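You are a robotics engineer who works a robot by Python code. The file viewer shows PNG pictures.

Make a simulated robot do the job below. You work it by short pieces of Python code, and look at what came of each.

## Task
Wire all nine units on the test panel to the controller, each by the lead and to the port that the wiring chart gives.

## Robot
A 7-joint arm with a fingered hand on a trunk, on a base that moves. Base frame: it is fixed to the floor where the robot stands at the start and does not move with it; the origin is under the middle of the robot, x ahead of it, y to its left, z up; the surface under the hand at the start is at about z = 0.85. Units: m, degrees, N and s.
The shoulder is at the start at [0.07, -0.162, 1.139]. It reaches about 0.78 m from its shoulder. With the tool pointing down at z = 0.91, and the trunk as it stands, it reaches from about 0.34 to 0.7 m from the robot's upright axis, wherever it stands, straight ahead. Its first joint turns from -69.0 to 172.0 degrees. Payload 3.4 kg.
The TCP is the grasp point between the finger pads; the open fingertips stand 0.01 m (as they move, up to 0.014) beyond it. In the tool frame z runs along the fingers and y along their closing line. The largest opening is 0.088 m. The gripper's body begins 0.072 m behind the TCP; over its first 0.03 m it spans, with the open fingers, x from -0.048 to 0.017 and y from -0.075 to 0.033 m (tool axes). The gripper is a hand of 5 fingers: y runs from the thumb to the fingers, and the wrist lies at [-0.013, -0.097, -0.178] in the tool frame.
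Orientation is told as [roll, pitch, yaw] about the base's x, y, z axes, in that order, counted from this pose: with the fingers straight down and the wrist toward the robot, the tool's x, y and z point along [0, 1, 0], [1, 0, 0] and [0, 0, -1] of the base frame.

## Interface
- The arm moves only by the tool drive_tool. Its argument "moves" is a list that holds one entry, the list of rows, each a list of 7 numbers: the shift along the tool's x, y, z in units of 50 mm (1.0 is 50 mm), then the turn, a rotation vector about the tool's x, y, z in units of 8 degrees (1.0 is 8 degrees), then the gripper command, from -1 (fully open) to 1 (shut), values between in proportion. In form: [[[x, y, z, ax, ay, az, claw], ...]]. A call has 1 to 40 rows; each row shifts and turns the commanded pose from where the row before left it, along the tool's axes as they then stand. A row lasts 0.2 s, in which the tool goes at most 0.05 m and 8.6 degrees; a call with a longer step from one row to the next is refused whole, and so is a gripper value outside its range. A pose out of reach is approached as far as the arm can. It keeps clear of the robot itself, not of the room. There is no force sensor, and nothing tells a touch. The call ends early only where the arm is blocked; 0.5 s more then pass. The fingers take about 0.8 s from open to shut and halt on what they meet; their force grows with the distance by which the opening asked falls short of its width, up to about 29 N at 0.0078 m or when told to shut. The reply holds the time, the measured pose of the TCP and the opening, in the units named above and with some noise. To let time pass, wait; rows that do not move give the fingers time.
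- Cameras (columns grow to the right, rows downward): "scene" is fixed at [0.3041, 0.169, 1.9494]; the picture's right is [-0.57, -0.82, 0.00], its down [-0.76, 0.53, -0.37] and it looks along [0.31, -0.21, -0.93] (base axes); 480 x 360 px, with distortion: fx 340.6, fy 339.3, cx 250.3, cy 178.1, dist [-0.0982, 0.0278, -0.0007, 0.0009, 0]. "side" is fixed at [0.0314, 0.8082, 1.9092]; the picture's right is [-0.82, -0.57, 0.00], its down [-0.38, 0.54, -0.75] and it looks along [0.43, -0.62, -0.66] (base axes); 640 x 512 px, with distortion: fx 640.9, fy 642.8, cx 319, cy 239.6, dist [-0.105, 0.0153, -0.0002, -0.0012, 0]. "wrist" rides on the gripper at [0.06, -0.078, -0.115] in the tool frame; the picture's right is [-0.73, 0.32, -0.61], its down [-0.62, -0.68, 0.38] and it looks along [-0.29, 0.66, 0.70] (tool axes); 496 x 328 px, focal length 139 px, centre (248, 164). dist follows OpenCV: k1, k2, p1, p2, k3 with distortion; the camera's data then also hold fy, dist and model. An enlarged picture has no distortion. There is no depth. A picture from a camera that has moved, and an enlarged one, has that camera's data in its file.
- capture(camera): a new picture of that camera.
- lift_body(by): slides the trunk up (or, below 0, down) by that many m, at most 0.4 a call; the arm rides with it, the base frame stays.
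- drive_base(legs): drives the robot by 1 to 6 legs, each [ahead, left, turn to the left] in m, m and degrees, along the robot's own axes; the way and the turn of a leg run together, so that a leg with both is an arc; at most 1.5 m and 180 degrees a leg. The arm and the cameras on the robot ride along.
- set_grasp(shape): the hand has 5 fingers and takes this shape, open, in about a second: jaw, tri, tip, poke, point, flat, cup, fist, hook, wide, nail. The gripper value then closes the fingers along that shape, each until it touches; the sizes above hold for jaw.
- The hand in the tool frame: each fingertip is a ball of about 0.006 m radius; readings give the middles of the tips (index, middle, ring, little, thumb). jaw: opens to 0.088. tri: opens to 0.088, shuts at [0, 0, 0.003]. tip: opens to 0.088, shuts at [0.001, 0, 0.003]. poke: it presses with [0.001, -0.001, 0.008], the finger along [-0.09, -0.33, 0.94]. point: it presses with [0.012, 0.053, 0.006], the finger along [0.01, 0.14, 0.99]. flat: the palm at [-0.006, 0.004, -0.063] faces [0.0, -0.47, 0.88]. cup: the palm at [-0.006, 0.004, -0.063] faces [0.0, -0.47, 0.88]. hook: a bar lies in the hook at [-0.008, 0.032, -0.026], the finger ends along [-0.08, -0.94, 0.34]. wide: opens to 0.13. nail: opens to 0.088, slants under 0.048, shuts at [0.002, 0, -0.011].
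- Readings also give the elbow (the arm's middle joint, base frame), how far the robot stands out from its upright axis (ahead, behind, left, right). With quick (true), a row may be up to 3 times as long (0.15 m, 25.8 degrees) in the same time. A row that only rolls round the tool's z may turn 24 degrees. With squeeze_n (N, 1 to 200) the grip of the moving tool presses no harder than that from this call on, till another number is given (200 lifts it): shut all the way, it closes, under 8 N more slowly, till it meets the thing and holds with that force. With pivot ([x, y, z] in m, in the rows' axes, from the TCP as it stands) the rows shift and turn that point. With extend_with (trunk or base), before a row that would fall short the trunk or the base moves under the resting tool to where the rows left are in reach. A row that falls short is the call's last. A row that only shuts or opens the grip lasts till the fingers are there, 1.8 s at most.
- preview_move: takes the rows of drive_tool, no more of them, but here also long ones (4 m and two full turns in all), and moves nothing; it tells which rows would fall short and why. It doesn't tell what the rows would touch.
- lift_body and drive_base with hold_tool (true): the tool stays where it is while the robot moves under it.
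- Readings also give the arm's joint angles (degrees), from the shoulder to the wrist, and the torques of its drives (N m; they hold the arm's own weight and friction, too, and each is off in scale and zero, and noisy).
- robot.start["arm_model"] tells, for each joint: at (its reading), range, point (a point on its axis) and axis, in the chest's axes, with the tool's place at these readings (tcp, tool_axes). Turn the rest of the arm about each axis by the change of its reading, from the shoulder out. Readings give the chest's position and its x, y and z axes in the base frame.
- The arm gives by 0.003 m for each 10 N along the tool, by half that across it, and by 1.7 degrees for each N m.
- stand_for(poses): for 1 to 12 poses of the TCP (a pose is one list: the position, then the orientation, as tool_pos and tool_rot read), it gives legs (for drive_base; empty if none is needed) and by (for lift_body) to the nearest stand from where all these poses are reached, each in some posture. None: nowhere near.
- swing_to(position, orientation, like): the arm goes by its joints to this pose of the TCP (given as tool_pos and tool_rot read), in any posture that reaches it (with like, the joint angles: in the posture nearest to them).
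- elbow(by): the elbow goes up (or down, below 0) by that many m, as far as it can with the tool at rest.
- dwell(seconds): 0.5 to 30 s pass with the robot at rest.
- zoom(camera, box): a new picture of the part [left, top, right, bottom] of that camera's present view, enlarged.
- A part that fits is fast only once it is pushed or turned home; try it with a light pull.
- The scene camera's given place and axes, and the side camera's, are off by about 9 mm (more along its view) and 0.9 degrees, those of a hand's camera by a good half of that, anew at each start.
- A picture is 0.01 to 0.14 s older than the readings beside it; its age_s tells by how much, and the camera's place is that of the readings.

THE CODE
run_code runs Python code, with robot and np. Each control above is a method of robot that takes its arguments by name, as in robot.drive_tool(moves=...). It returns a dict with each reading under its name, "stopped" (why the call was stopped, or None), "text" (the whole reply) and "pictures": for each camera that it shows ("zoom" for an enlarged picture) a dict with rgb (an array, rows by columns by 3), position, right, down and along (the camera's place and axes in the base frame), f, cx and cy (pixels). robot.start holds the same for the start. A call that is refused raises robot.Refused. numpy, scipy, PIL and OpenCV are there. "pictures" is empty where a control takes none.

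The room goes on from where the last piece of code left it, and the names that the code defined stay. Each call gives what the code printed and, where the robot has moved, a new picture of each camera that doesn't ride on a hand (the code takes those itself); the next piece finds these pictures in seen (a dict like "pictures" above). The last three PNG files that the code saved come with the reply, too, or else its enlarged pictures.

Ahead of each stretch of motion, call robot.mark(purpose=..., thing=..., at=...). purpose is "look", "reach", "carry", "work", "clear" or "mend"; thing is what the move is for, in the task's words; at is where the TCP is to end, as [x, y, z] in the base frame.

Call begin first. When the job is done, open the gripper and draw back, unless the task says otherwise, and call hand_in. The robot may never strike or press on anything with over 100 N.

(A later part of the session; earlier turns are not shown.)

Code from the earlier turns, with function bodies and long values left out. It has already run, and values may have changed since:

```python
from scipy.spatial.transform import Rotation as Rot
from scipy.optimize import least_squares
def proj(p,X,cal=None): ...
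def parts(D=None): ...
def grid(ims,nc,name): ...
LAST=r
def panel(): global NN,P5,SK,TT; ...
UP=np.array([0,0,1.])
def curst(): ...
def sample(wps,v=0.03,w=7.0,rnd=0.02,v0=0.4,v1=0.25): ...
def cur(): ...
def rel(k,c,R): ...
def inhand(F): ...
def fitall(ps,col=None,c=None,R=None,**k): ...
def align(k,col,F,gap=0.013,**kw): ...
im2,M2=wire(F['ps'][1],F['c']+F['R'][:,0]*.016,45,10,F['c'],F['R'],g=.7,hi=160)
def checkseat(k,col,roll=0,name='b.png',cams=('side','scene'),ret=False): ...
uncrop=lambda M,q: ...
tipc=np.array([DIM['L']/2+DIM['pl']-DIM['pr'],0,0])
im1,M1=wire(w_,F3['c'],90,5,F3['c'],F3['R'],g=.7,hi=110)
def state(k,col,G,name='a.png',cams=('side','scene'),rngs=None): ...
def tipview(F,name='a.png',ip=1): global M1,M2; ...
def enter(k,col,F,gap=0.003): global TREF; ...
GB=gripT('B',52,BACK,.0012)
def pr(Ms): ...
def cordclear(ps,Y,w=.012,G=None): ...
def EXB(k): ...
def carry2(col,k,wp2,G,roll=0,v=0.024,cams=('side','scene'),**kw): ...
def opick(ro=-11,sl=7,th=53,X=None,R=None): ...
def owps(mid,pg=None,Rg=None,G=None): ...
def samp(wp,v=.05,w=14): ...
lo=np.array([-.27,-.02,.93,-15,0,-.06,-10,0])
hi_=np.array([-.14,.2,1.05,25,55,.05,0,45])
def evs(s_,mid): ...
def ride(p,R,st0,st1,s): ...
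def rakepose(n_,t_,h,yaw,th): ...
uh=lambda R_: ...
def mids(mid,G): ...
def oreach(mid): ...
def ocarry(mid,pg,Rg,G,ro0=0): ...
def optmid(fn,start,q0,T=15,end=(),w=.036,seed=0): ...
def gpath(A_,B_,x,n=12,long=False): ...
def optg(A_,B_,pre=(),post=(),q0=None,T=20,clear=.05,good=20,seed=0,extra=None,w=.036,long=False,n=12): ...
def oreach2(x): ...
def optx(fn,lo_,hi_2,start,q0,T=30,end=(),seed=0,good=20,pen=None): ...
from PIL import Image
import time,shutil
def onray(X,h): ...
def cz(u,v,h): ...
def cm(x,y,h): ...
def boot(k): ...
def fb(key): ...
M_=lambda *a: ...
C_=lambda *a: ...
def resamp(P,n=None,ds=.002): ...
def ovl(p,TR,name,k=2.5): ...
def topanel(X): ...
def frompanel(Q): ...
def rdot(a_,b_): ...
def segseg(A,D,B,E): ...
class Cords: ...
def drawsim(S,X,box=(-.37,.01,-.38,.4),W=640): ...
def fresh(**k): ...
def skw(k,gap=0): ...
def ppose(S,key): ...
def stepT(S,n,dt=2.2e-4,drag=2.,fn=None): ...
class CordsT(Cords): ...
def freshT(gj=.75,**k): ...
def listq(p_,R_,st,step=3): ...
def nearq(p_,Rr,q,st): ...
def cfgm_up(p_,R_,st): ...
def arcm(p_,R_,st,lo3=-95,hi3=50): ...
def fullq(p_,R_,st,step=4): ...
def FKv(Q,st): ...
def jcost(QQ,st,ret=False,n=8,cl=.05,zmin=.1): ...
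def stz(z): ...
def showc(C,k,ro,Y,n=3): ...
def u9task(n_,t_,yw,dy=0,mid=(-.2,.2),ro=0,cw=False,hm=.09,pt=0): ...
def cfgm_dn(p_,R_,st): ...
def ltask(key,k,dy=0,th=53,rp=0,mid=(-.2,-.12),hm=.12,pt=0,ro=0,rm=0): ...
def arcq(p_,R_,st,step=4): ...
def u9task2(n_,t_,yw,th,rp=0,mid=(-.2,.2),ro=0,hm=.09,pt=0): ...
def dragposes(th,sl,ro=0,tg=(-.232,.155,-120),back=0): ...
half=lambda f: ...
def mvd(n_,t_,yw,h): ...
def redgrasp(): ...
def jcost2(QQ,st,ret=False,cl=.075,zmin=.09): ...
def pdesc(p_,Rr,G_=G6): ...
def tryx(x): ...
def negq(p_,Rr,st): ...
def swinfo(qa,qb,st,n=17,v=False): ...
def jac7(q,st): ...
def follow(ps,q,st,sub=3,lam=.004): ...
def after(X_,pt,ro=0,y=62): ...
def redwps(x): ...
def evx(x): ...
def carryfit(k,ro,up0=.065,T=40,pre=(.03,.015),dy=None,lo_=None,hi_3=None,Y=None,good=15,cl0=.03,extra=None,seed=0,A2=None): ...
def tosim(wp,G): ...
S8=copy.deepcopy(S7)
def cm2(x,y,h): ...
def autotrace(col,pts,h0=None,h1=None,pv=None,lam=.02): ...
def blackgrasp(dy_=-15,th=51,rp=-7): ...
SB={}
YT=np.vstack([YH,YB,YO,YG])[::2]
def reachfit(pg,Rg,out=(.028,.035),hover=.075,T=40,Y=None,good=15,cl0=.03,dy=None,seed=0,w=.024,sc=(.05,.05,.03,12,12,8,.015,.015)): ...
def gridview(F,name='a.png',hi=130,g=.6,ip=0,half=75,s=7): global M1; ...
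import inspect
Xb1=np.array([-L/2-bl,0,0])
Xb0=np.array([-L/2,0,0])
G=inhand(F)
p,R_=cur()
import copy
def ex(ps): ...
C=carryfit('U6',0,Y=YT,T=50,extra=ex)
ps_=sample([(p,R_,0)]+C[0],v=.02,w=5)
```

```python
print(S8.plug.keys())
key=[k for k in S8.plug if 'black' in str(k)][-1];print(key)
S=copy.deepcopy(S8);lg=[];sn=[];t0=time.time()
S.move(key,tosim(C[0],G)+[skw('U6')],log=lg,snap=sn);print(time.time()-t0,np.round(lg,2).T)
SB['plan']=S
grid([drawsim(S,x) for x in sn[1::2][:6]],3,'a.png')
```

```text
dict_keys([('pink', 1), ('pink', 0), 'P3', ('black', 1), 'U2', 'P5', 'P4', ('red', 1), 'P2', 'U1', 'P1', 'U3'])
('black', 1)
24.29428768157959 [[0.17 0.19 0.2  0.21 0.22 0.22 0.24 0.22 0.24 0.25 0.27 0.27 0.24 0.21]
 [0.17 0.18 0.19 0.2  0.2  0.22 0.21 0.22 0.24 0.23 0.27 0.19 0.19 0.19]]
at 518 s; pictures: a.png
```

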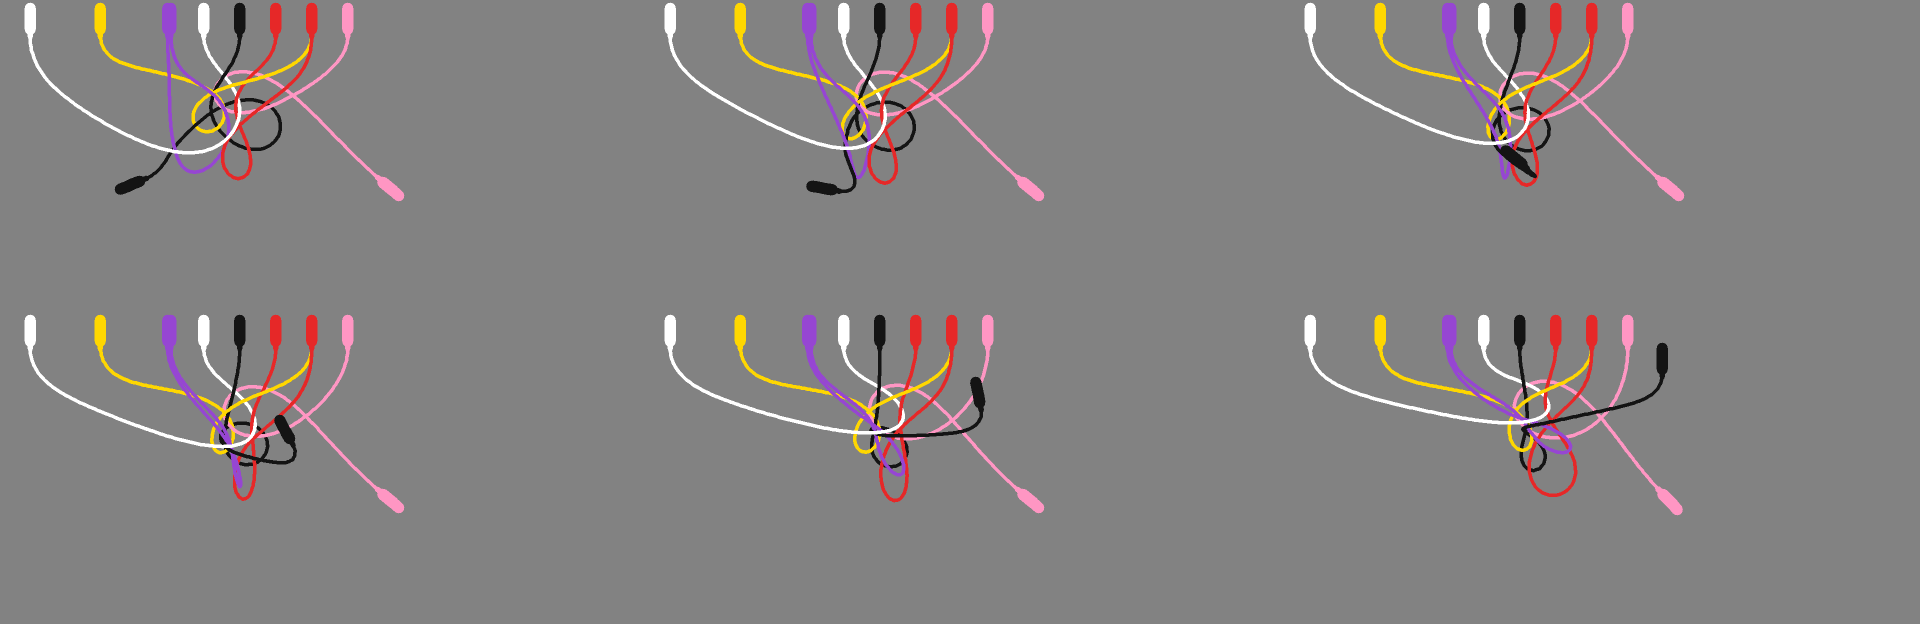

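```python
def ex(ps):
    cc=cordclear(ps[4:-5],YT,.012,G)[0]
    P_=np.array([topanel(a_+b_@G[0])[0] for a_,b_,g_ in ps]);i=np.abs(P_[:,1]+.125).argmin()
    return 400*max(0,.022-cc)+50*max(0,P_[i,0]+.19)
CC=[C[0]]
for sd in (1,2):
    C_=carryfit('U6',0,Y=YT,T=40,extra=ex,seed=sd,good=18);CC.append(C_[0])
    ps_=sample([(p,R_,0)]+C_[0],v=.02,w=5);print(cordclear(ps_[4:],YT,.012,G))
    print(np.round(tosim(C_[0],G),3))
q0=np.array(LAST['joint angles'])
print(follow(sample([(p,R_,0)]+CC[0],v=.04,w=9),q0,curst(),sub=2).round()[::2]);print(lo,hi_)
```

```text
[ 1.504 19.171  0.055  0.022  0.535] [  65.  105. -123.  102.   92.   28.  -72.] [ -0.058  -0.06    0.096 -23.186 -11.127  -6.801  -0.012   0.002] every row is in reach
[ 1.346 19.215  0.051  0.025  0.544] [  69.  105. -126.  102.   91.   26.  -72.] [ -0.059  -0.048   0.102 -23.922 -10.515  -6.309  -0.006  -0.011] every row is in reach
[ 1.246 18.244  0.052  0.03   0.549] [  71.  106. -127.  102.   91.   26.  -72.] [ -0.059  -0.053   0.103 -22.822 -10.721  -7.498  -0.008  -0.012] every row is in reach
(np.float64(0.0223), 22, 9)
[[ -0.213  -0.231   0.072 118.   ]
 [ -0.229  -0.218   0.125 105.   ]
 [ -0.229  -0.198   0.165  92.   ]
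 [ -0.216  -0.17    0.194  78.   ]
 [ -0.193  -0.136   0.209  63.   ]
 [ -0.163  -0.093   0.213  47.   ]
 [ -0.129  -0.042   0.204  32.   ]
 [ -0.094   0.017   0.183  16.   ]
 [ -0.062   0.086   0.15   -0.   ]
 [ -0.044   0.086   0.137  -0.   ]
 [ -0.032   0.086   0.135  -0.   ]]
[ 2.453 20.755  0.052  0.021  0.487] [ 30. 102. -97. 102.  97.  38. -70.] [ -0.065  -0.058   0.02   -5.877 -12.436 -18.263  -0.023  -0.008] every row is in reach
[ 2.383 19.764  0.054  0.019  0.49 ] [ 16. 102. -86. 102.  99.  41. -69.] [ -0.066  -0.058   0.02  -10.497  -9.767 -19.507  -0.024  -0.011] every row is in reach
[ 2.369 20.543  0.05   0.018  0.491] [ 18. 101. -88. 102.  99.  40. -69.] [ -0.069  -0.052   0.019 -15.624  -6.327 -16.919  -0.027   0.001] every row is in reach
(np.float64(0.0179), 22, 1)
[[ -0.213  -0.231   0.072 118.   ]
 [ -0.241  -0.225   0.091 100.   ]
 [ -0.244  -0.205   0.107  83.   ]
 [ -0.229  -0.174   0.12   66.   ]
 [ -0.199  -0.133   0.131  51.   ]
 [ -0.163  -0.085   0.14   37.   ]
 [ -0.124  -0.031   0.146  23.   ]
 [ -0.088   0.027   0.149  11.   ]
 [ -0.062   0.086   0.15   -0.   ]
 [ -0.044   0.086   0.137  -0.   ]
 [ -0.032   0.086   0.135  -0.   ]]
[[  60.   55. -113.   80.  -28.   56.  -21.]
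 [  69.   68. -116.  100.  -33.   46.   -8.]
 [  73.   82. -121.  117.  -41.   29.    7.]
 [  76.   94. -123.  127.  -58.   19.   31.]
 [  70.  103. -118.  132.  -75.   12.   57.]
 [  60.  109. -111.  132.  -89.    2.   81.]
 [  58.  113. -112.  127.  -77.   -9.   80.]
 [  66.  115. -122.  118.  -85.  -19.   94.]
 [  70.  110. -129.  109.  -86.  -28.  101.]]
[ -0.27  -0.02   0.93 -15.     0.    -0.06 -10.     0.  ] [-0.14  0.2   1.05 25.   55.    0.05  0.   45.  ]
at 518 s; pictures: scene, side
```

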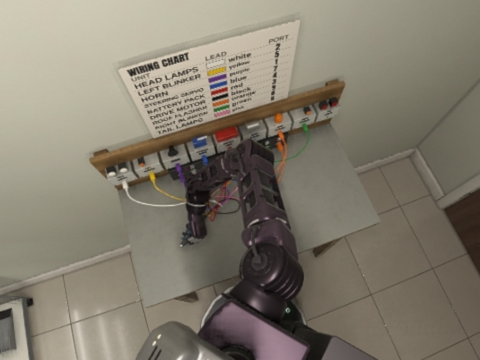

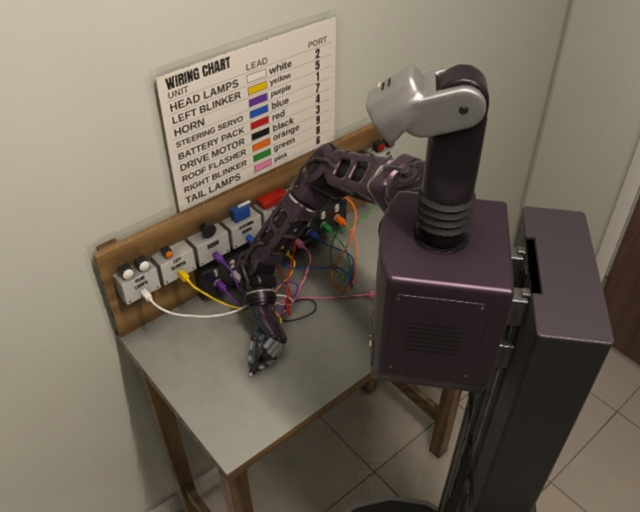

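```python
F=carry2('black','U6',CC[2],G,0,v=.026,cams=('scene',),rngs=(6,4,2.5))
print(LAST['joint angles'],LAST['stopped'])
gridview(F,'b.png')
```

```text
rows 25 clear 0.0027 sphere 21 row 0 margin 20 [-42.  31.  49. 106. -98.  38.  75.]
t 523.7 stop None pos [0.6928, -0.1278, 0.9895] rot [-52.2, 1.3, 66.0] w 0.0119 q [25.8, 102.6, -96.7, 106.3, 101.0, 41.2, -75.0] base [0.2039, 0.2209, 25.4] chest z 1.3247
err n,t,z mm [ 1.27 -3.5  -1.11] rot [-0.04  0.29  0.05]
cam shift [ 0.71 -1.76  0.82] sd [0.21 0.22 0.08] face [(238, 0.12), (295, 0.58), (251, 0.14), (251, 0.19)]
plug [('wrist', 75, 0.23), ('scene', 27, 0.34), ('wrist', 0, None), ('wrist', 38, 0.23), ('wrist', 59, 0.38)] sd [0.33 0.09 0.11 0.72 0.5  0.51]
tip rel. socket n,t,z mm [-8.68  1.03  3.32] roll,pitch,yaw [-4.7 -5.5 -5.1]
in hand moved mm [-0.13 -1.04  0.82] turned [-4.6 -5.8 -5.2] tips [0.0004, 0.0094, 0.0033] [0.0011, -0.0125, 0.0008]
[25.8, 102.6, -96.7, 106.3, 101.0, 41.2, -75.0] None
at 525 s; pictures: scene, side, a.png, b.png
```

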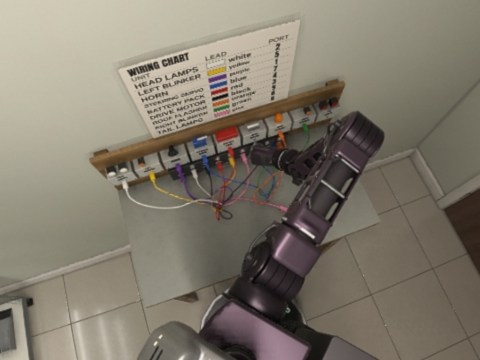

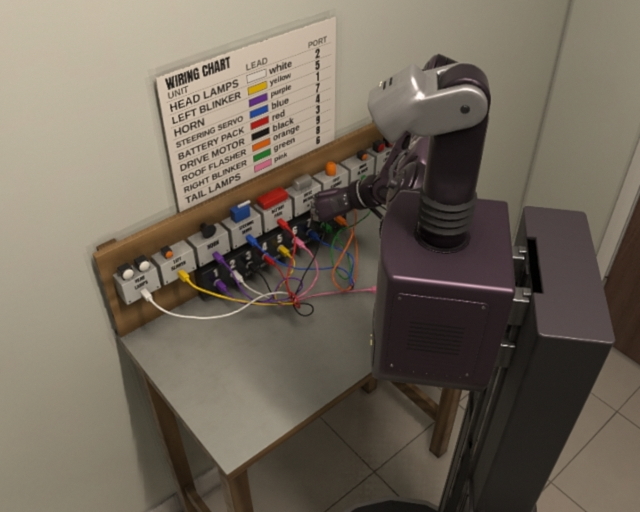

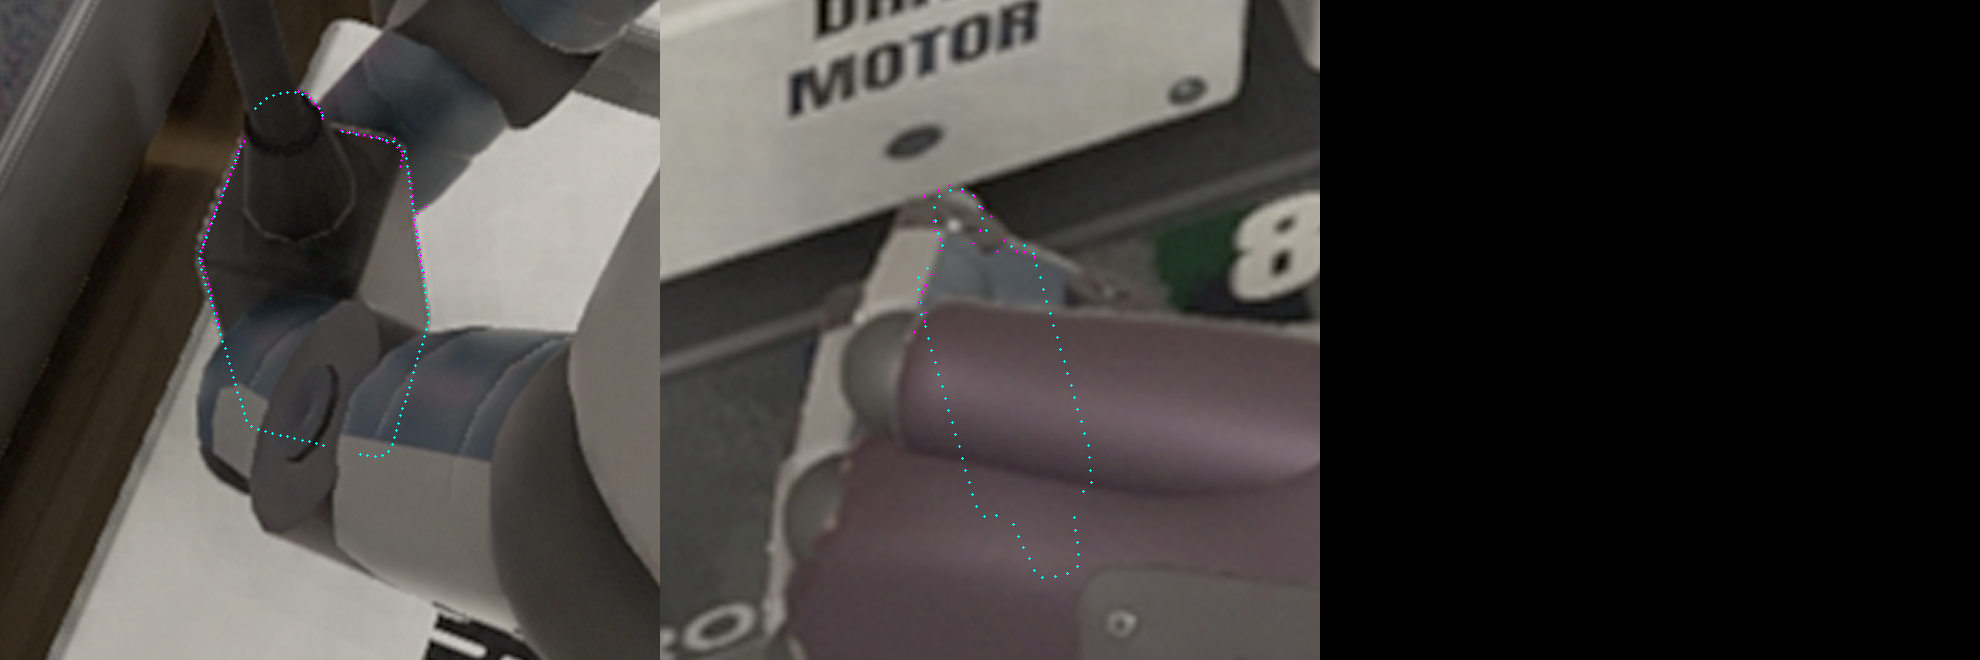

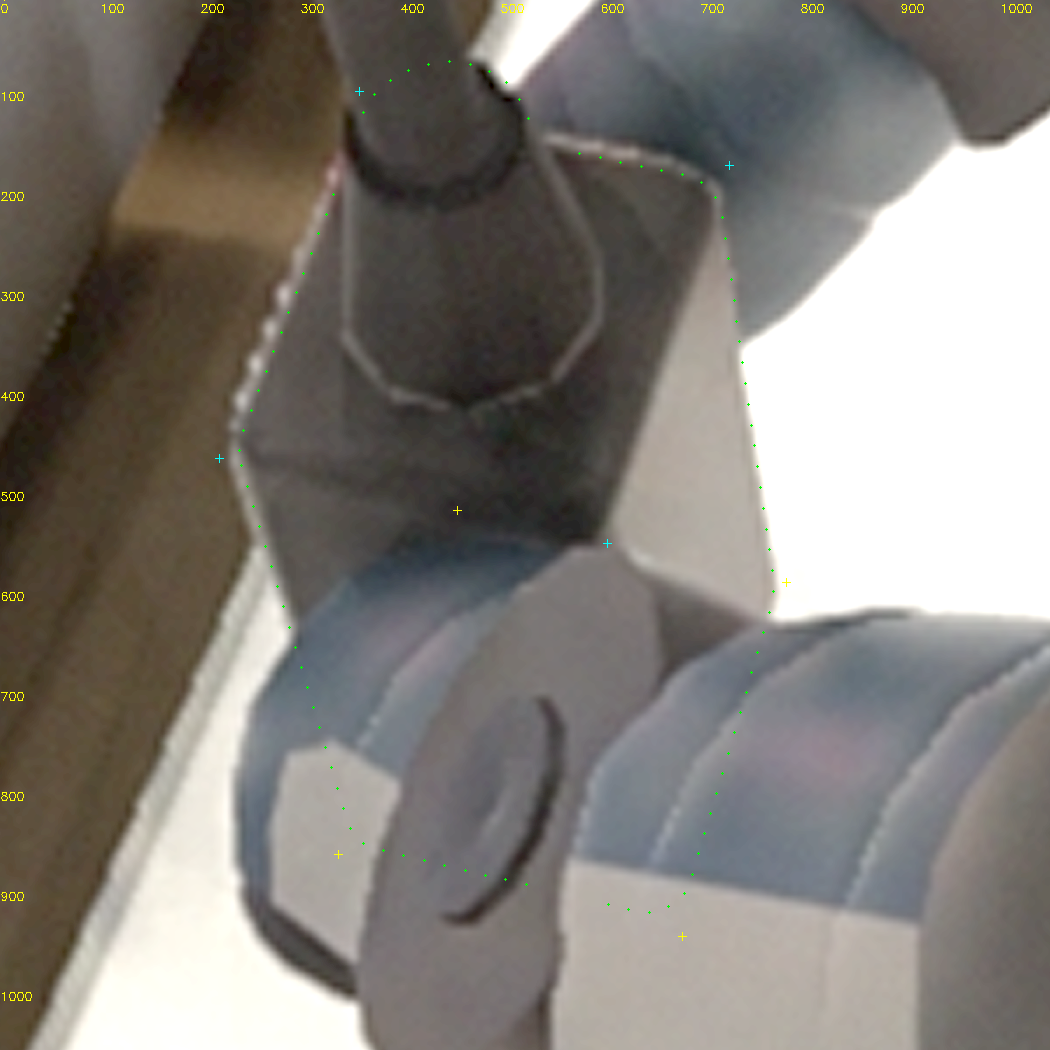

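```python
psw=[q for q in F['ps'] if q['cam']=='wrist']
print([np.round(proj(F['ps'][0],F['c']+F['R']@X_)-uncrop(M1,q),2) for X_,q in ((Xb1,(436,130)),(Xb0,(468,290)))])
Mb=M1
Fa=fitall(psw,'black',F['c'],F['R'],pts=[(psw[0],Xb1,uncrop(Mb,(436,130))),(psw[0],Xb0,uncrop(Mb,(468,288)))],rngs=(4,2.5),sig=(.002,.002,.002,5,5,5));Fa['ps']=F['ps'];rel('U6',Fa['c'],Fa['R'])
tipview(Fa,'a.png')
checkseat('U5','red',-3,'b.png');
```

```text
[array([0.72, 0.49]), array([1.52, 2.68])]
cam shift [ 0.83 -1.8   0.86] sd [0.2  0.23 0.07] face [(242, 0.16), (291, 0.6), (255, 0.15), (256, 0.2)]
plug [('wrist', 74, 0.36), ('wrist', 0, None), ('wrist', 37, 0.23), ('wrist', 58, 0.37)] sd [0.8  0.17 0.21 0.92 0.4  0.51]
tip rel. socket n,t,z mm [-5.46 -0.29  2.83] roll,pitch,yaw [-3.3 -6.3 -5.5]
U5 red front [ 0.05  0.03 -0.07] rpy [-3.7  0.2 -0.3] [93, 72]
at 525 s; pictures: a.png, b.png
```

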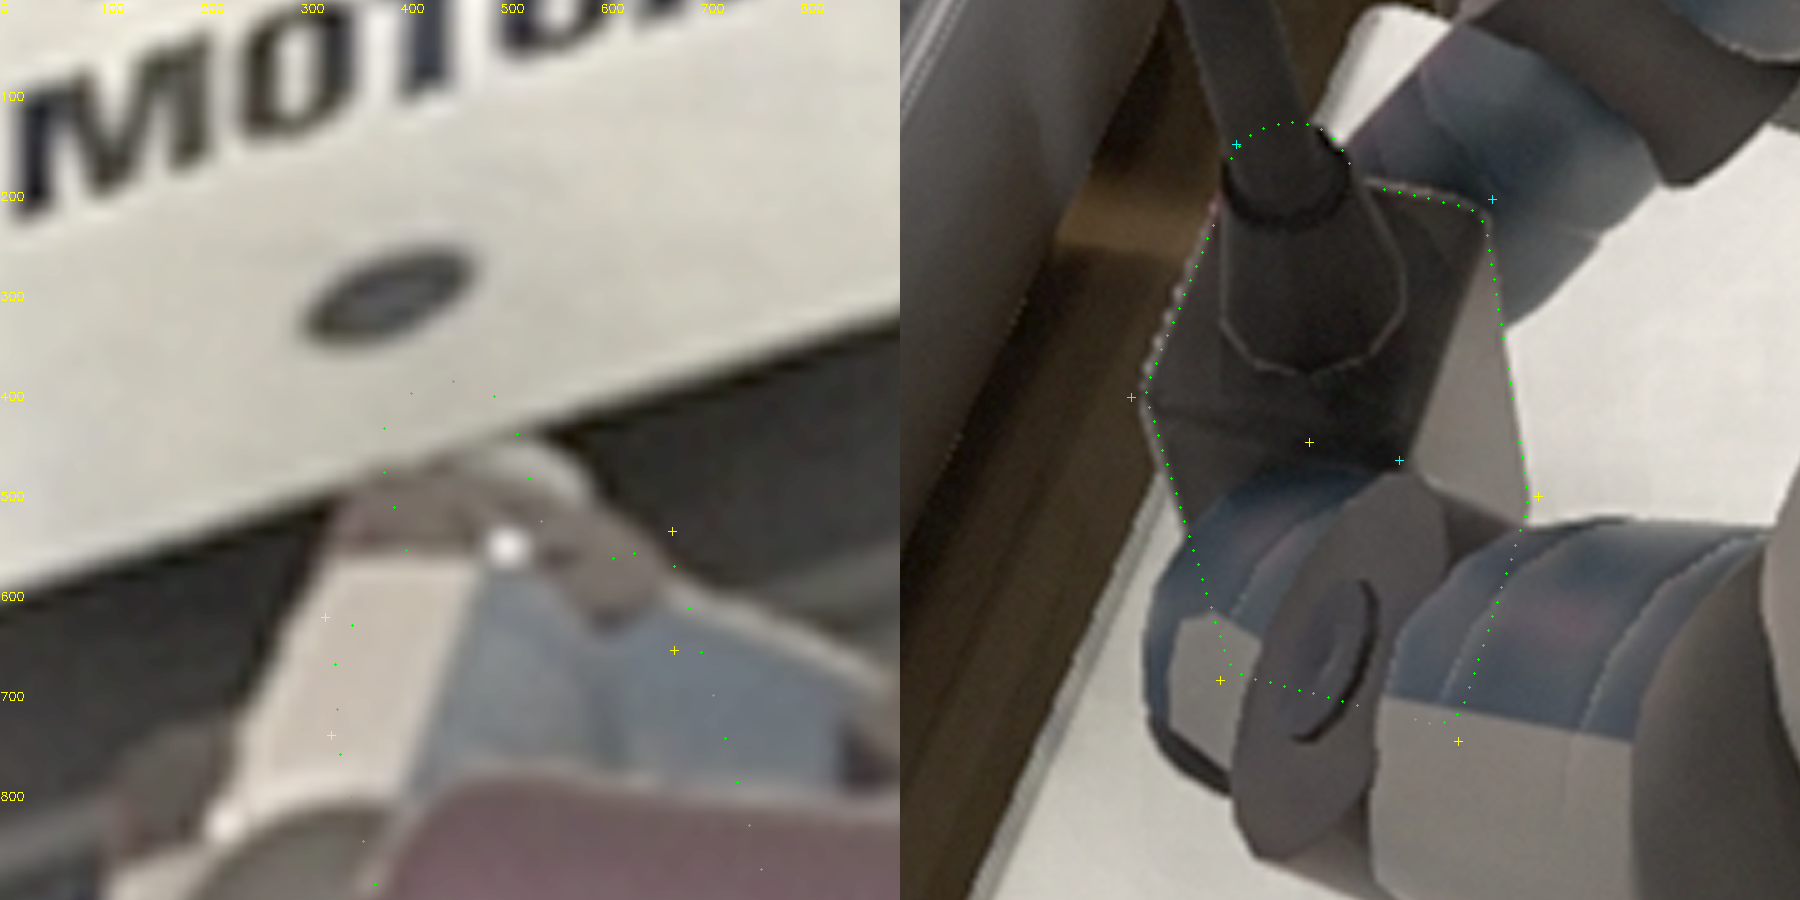

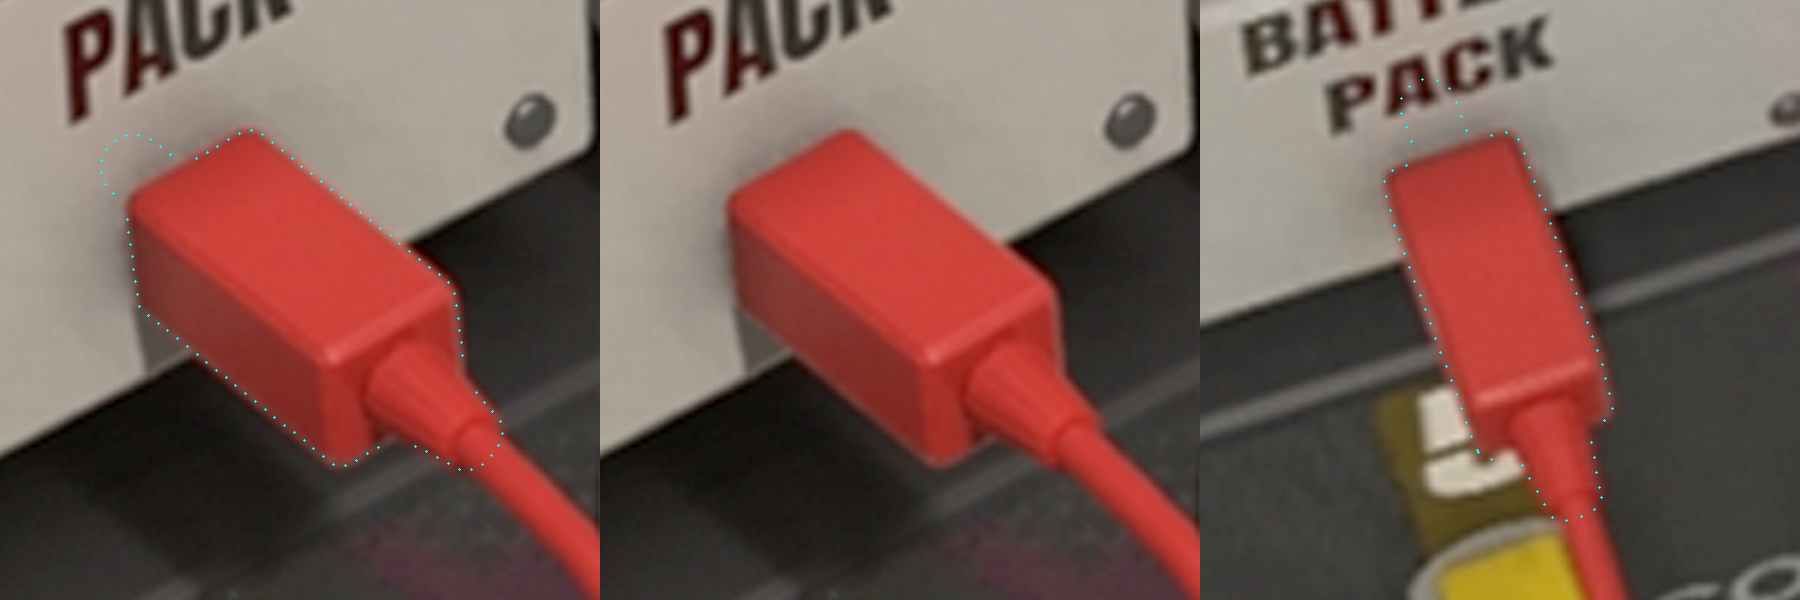

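```python
print(tipc)
F=fitall(F['ps'],'black',F['c'],F['R'],rngs=(3,2.5),sig=(.0007,.002,.002,5,5,5));F['ps']=Fa['ps'];rel('U6',F['c'],F['R'])
tipview(F,'a.png')
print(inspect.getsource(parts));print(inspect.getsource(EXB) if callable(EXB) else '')
```

```text
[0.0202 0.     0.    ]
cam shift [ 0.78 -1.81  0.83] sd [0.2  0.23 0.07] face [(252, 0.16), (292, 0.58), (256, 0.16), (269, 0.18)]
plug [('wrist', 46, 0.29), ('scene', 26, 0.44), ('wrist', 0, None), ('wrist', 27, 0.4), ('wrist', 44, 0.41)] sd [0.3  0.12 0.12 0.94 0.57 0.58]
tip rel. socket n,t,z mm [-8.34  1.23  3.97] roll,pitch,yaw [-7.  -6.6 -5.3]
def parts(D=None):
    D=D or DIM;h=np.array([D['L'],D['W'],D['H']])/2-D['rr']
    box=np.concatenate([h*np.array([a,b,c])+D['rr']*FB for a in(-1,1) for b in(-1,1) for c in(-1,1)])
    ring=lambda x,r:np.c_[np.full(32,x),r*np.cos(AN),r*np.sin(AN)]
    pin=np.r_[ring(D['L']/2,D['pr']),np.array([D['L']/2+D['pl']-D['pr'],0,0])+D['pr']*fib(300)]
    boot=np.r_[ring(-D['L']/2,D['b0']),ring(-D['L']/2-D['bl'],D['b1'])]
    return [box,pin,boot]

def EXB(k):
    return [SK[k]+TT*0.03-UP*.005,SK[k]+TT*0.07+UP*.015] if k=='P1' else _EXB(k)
at 525 s; pictures: a.png
```

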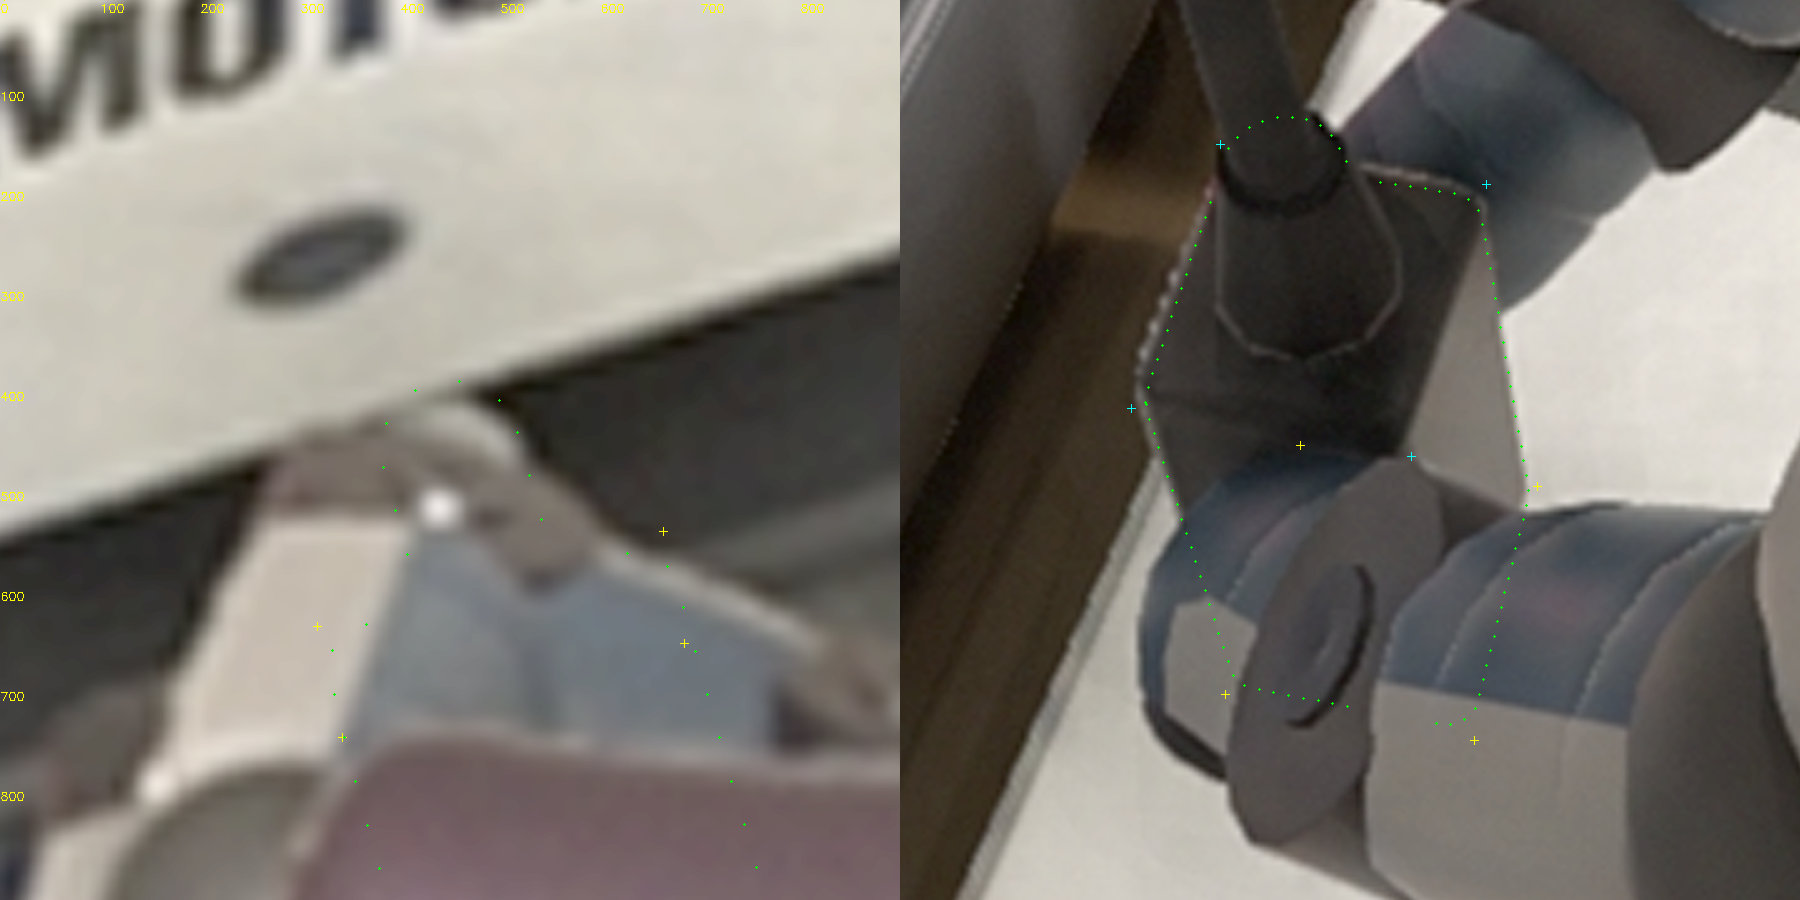

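```python
from scipy.spatial import ConvexHull
def hulld(U,Q):
    h=ConvexHull(U);return (Q@h.equations[:,:2].T+h.equations[:,2]).max(1)
def manfit(F,M,box=(),base=(),end=(),tip=None,sig=(.001,.002,.002,6,6,6),ip=0,c0=None):
    p=F['ps'][ip];Ps=parts();c,R=c0 or (F['c'],F['R']);sg=np.r_[sig[:3],np.radians(sig[3:])];U=lambda Q:np.array([uncrop(M,q) for q in Q])
    sets=[(Ps[0],U(box))]+([(Ps[2][:32],U(base))] if len(base) else [])+([(Ps[2][32:],U(end))] if len(end) else [])
    f=lambda x:(c+R@x[:3],R@Rot.from_rotvec(x[3:]).as_matrix())
    def rs(x):
        cc,RR=f(x);o=[hulld(proj(p,cc+X@RR.T),Q)/.6 for X,Q in sets]
        if tip is not None:o.append((proj(tip[0],cc+RR@tipc)-tip[1])/.5)
        return np.concatenate(o+[x/sg])
    s=least_squares(rs,np.zeros(6),x_scale=sg,diff_step=None);sd=np.sqrt(np.diag(np.linalg.inv(s.jac.T@s.jac)))
    print('res',(s.fun[:-6]*.6).round(1),'sd',np.r_[sd[:3]*1e3,np.degrees(sd[3:])].round(2))
    o=dict(F);o['c'],o['R']=f(s.x);return o
box=[(322,200),(285,295),(255,365),(232,425),(232,455),(262,560),(290,630),(560,138),(610,146),(660,155),(703,180),(715,220),(728,330),(745,440),(762,560)]
base=[(337,340),(380,392),(455,410),(540,385),(590,325),(587,260)];end=[(333,120),(360,185),(430,212),(495,180),(521,125)]
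for tp in (None,(F['ps'][1],uncrop(M2,(455,462)))):
    Fm=manfit(F,Mb,box,base,end,tip=tp);rel('U6',Fm['c'],Fm['R']);G2=inhand(Fm);print('vs usual',((G2[0]-GB[0])@GB[1]*1e3).round(1),Rot.from_matrix(GB[1].T@G2[1]).as_euler('xyz',degrees=True).round(1))
tipview(Fm,'a.png')
```

```text
res [-1.  -0.8 -0.3 -0.1 -0.1  0.5 -0.1 -0.1  0.2  0.4  0.2  0.4 -0.2 -0.2 -0.1  0.8  0.2 -0.7 -0.5  0.  -0.5  1.8 -0.   0.5  0.4  1.2] sd [0.55 0.37 0.19 0.92 0.28 0.47]
tip rel. socket n,t,z mm [-8.22 -0.6   2.37] roll,pitch,yaw [-4.8 -4.9 -3. ]
vs usual [1.2 0.4 0.5] [-3.5 -4.9  5.7]
res [-0.9 -0.5  0.2  0.4 -0.   0.2 -0.5  0.6  0.7  0.7  0.4  0.5 -0.1 -0.1 -0.4  0.8 -0.  -1.  -0.8 -0.3 -0.5  1.5  0.6  1.4  1.1  1.2 -1.3  1.4] sd [0.25 0.15 0.1  0.75 0.25 0.33]
tip rel. socket n,t,z mm [-8.86  0.61  3.02] roll,pitch,yaw [-5.9 -5.6 -4.4]
vs usual [ 0.7 -0.3  0.9] [-4.6 -5.6  4.2]
at 525 s; pictures: a.png
```

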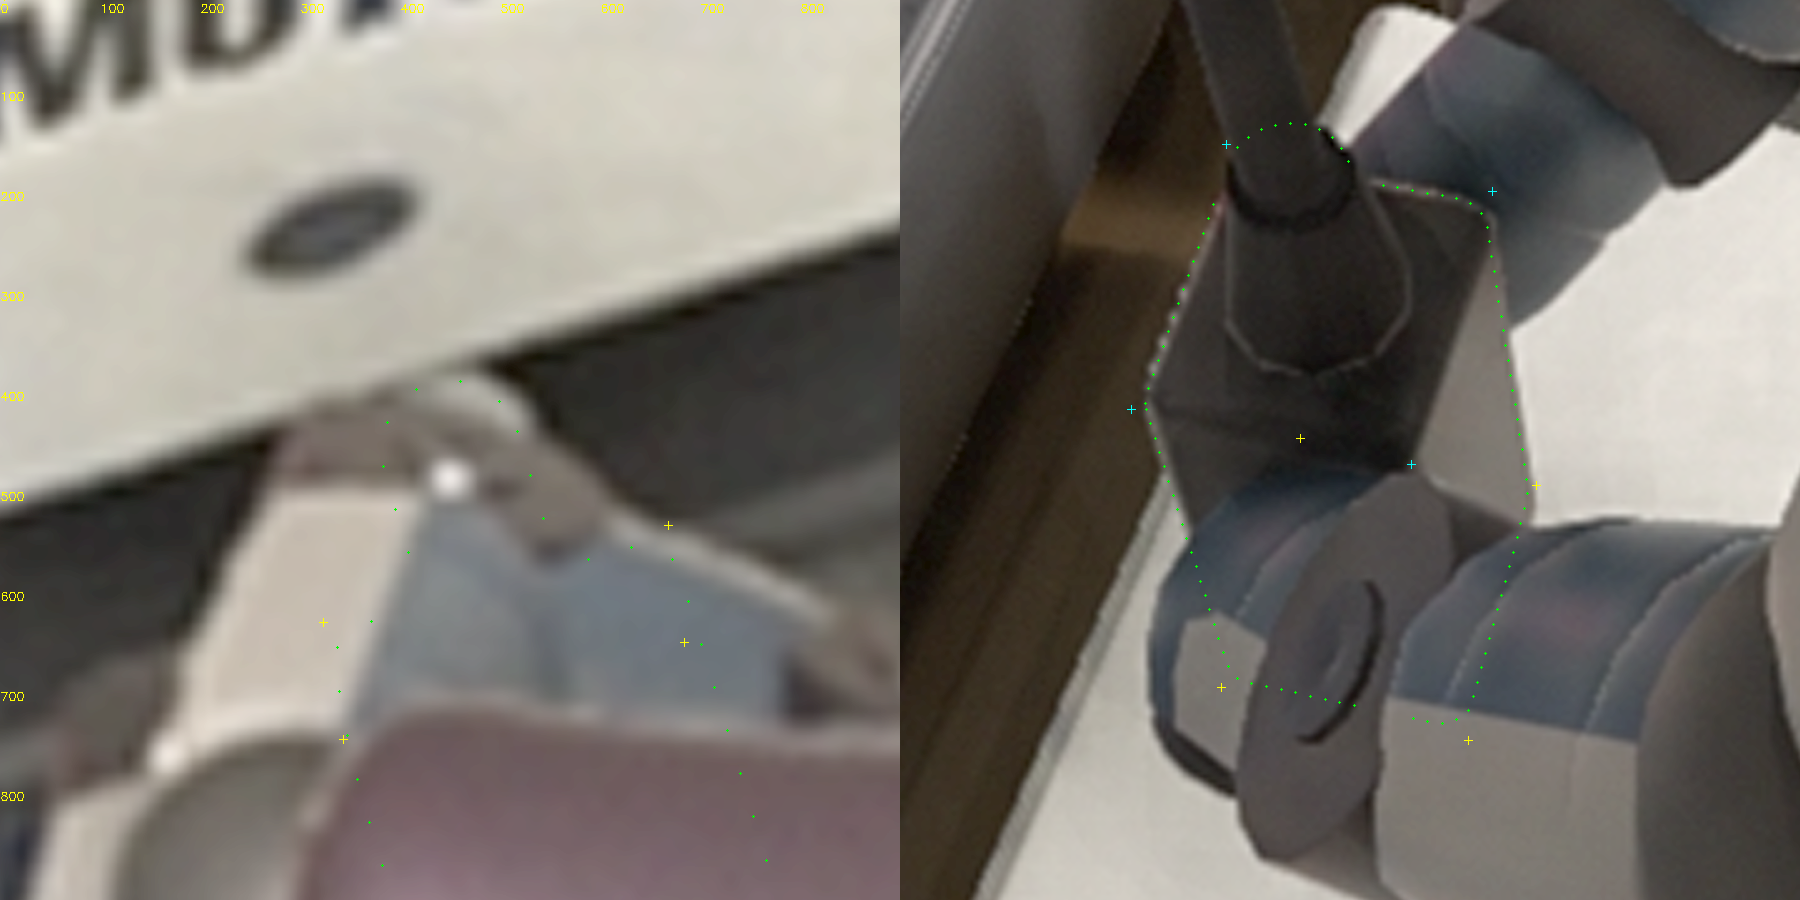

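```python
Fm['c']=Fm['c']+(NN*.0002+TT*.0003+UP*.0002);Gm=inhand(Fm)
F=align('U6','black',Fm,gap=0.0135,cams=(),extra=EXB('U6'),sig=(.0005,.0005,.0005,3,3,3),rngs=(3,2.5))
p_,R_=F['tool'];print('with the old grip:');rel('U6',p_+R_@Gm[0],R_@Gm[1])
gridview(F,'b.png');Mb=M1
```

```text
t 525.6 stop None pos [0.6943, -0.1307, 0.9894] rot [-46.8, 1.6, 70.7] w 0.0107 q [24.7, 103.9, -93.4, 102.2, 86.0, 34.4, -58.7] base [0.2039, 0.2209, 25.4] chest z 1.3247
cam shift [-0.07 -1.02  0.47] sd [0.17 0.22 0.06] face [(334, 0.15), (481, 0.66), (283, 0.15), (265, 0.23)]
plug [('wrist', 72, 0.37), ('wrist', 0, None), ('wrist', 39, 0.42), ('wrist', 58, 0.33)] sd [0.43 0.21 0.18 0.91 0.79 1.11]
tip rel. socket n,t,z mm [-4.58  0.92  0.88] roll,pitch,yaw [-4.7 -1.1 -1.2]
in hand moved mm [0.37 0.37 0.07] turned [ 1.1 -0.7 -1.3] tips [0.0003, 0.0091, 0.0035] [-0.0002, -0.0123, 0.0023]
with the old grip:
tip rel. socket n,t,z mm [-4.94  0.79  0.51] roll,pitch,yaw [-5.8 -0.3  0. ]
at 526 s; pictures: scene, side, a.png, b.png
```

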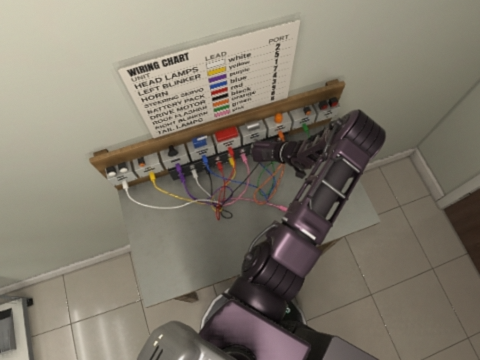

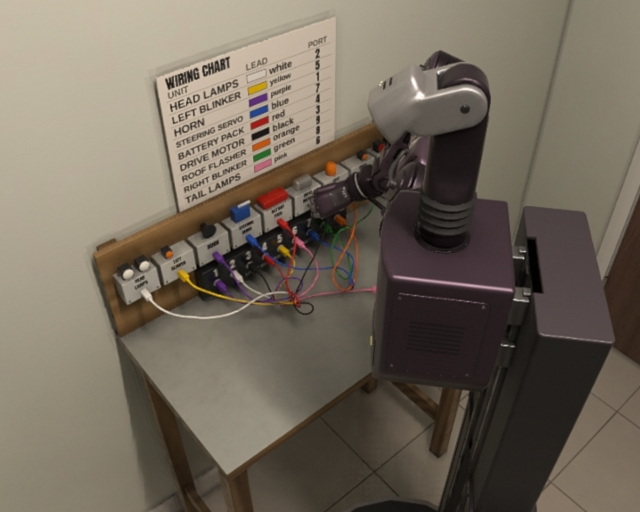

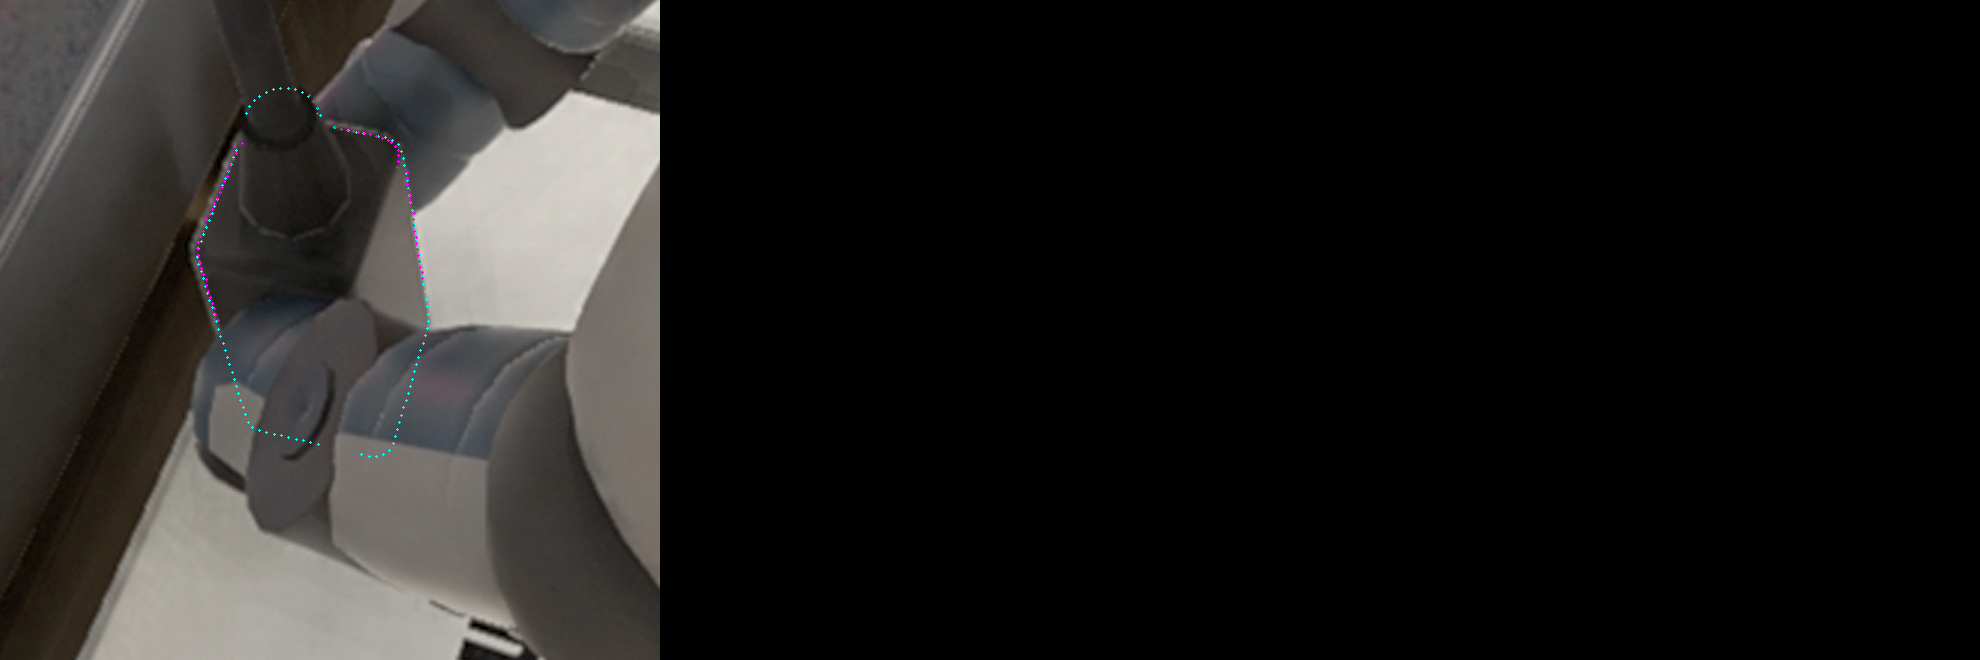

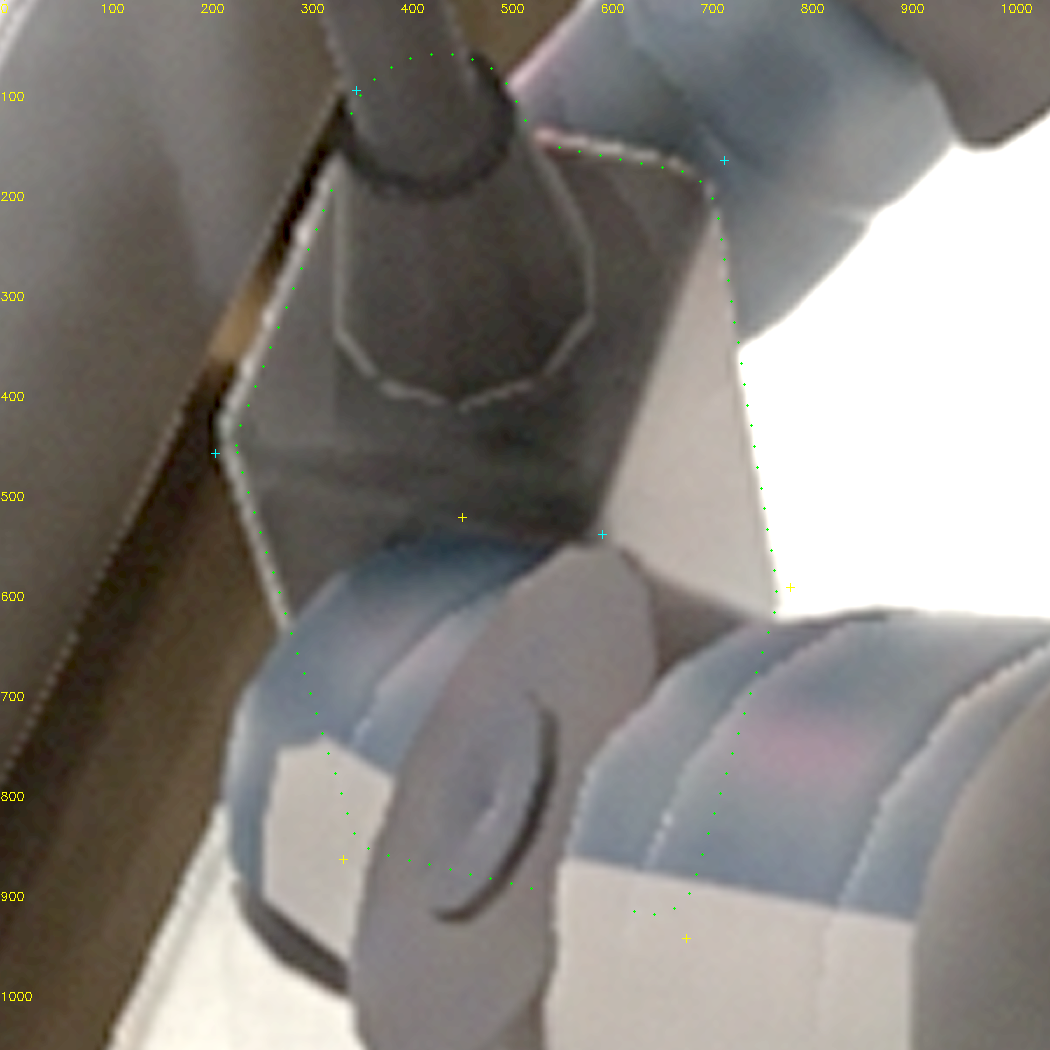

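```python
Fe=dict(F);Fe['c']=(F['c']+p_+R_@Gm[0])/2;Fe['R']=Rot.from_matrix([F['R'],R_@Gm[1]]).mean().as_matrix()
G,ro=enter('U6','black',Fe)
F=state('U6','black',G,cams=(),rngs=(4,3,2.5));gridview(F,'b.png');Mb=M1
print(F['hd'])
```

```text
t 527.2 stop None pos [0.7039, -0.1324, 0.9875] rot [-46.0, 1.9, 71.2] w 0.0104 q [24.5, 103.0, -91.4, 99.5, 82.2, 32.1, -54.2] base [0.2038, 0.2209, 25.4] chest z 1.3243
force [ 5.2  1.1 -1.2] tips [0.0003, 0.0091, 0.0035] [0.0015, -0.012, 0.0023]
front by hand n,t,z [-4.96 -0.36 -0.93]
front by sight [-4.84 -0.44 -0.54] rpy [-4.2 -1.8 -0.4] [44, 0, 19, 37]
[-4.9639 -0.3621 -0.9262]
at 527 s; pictures: scene, side, a.png, b.png
```

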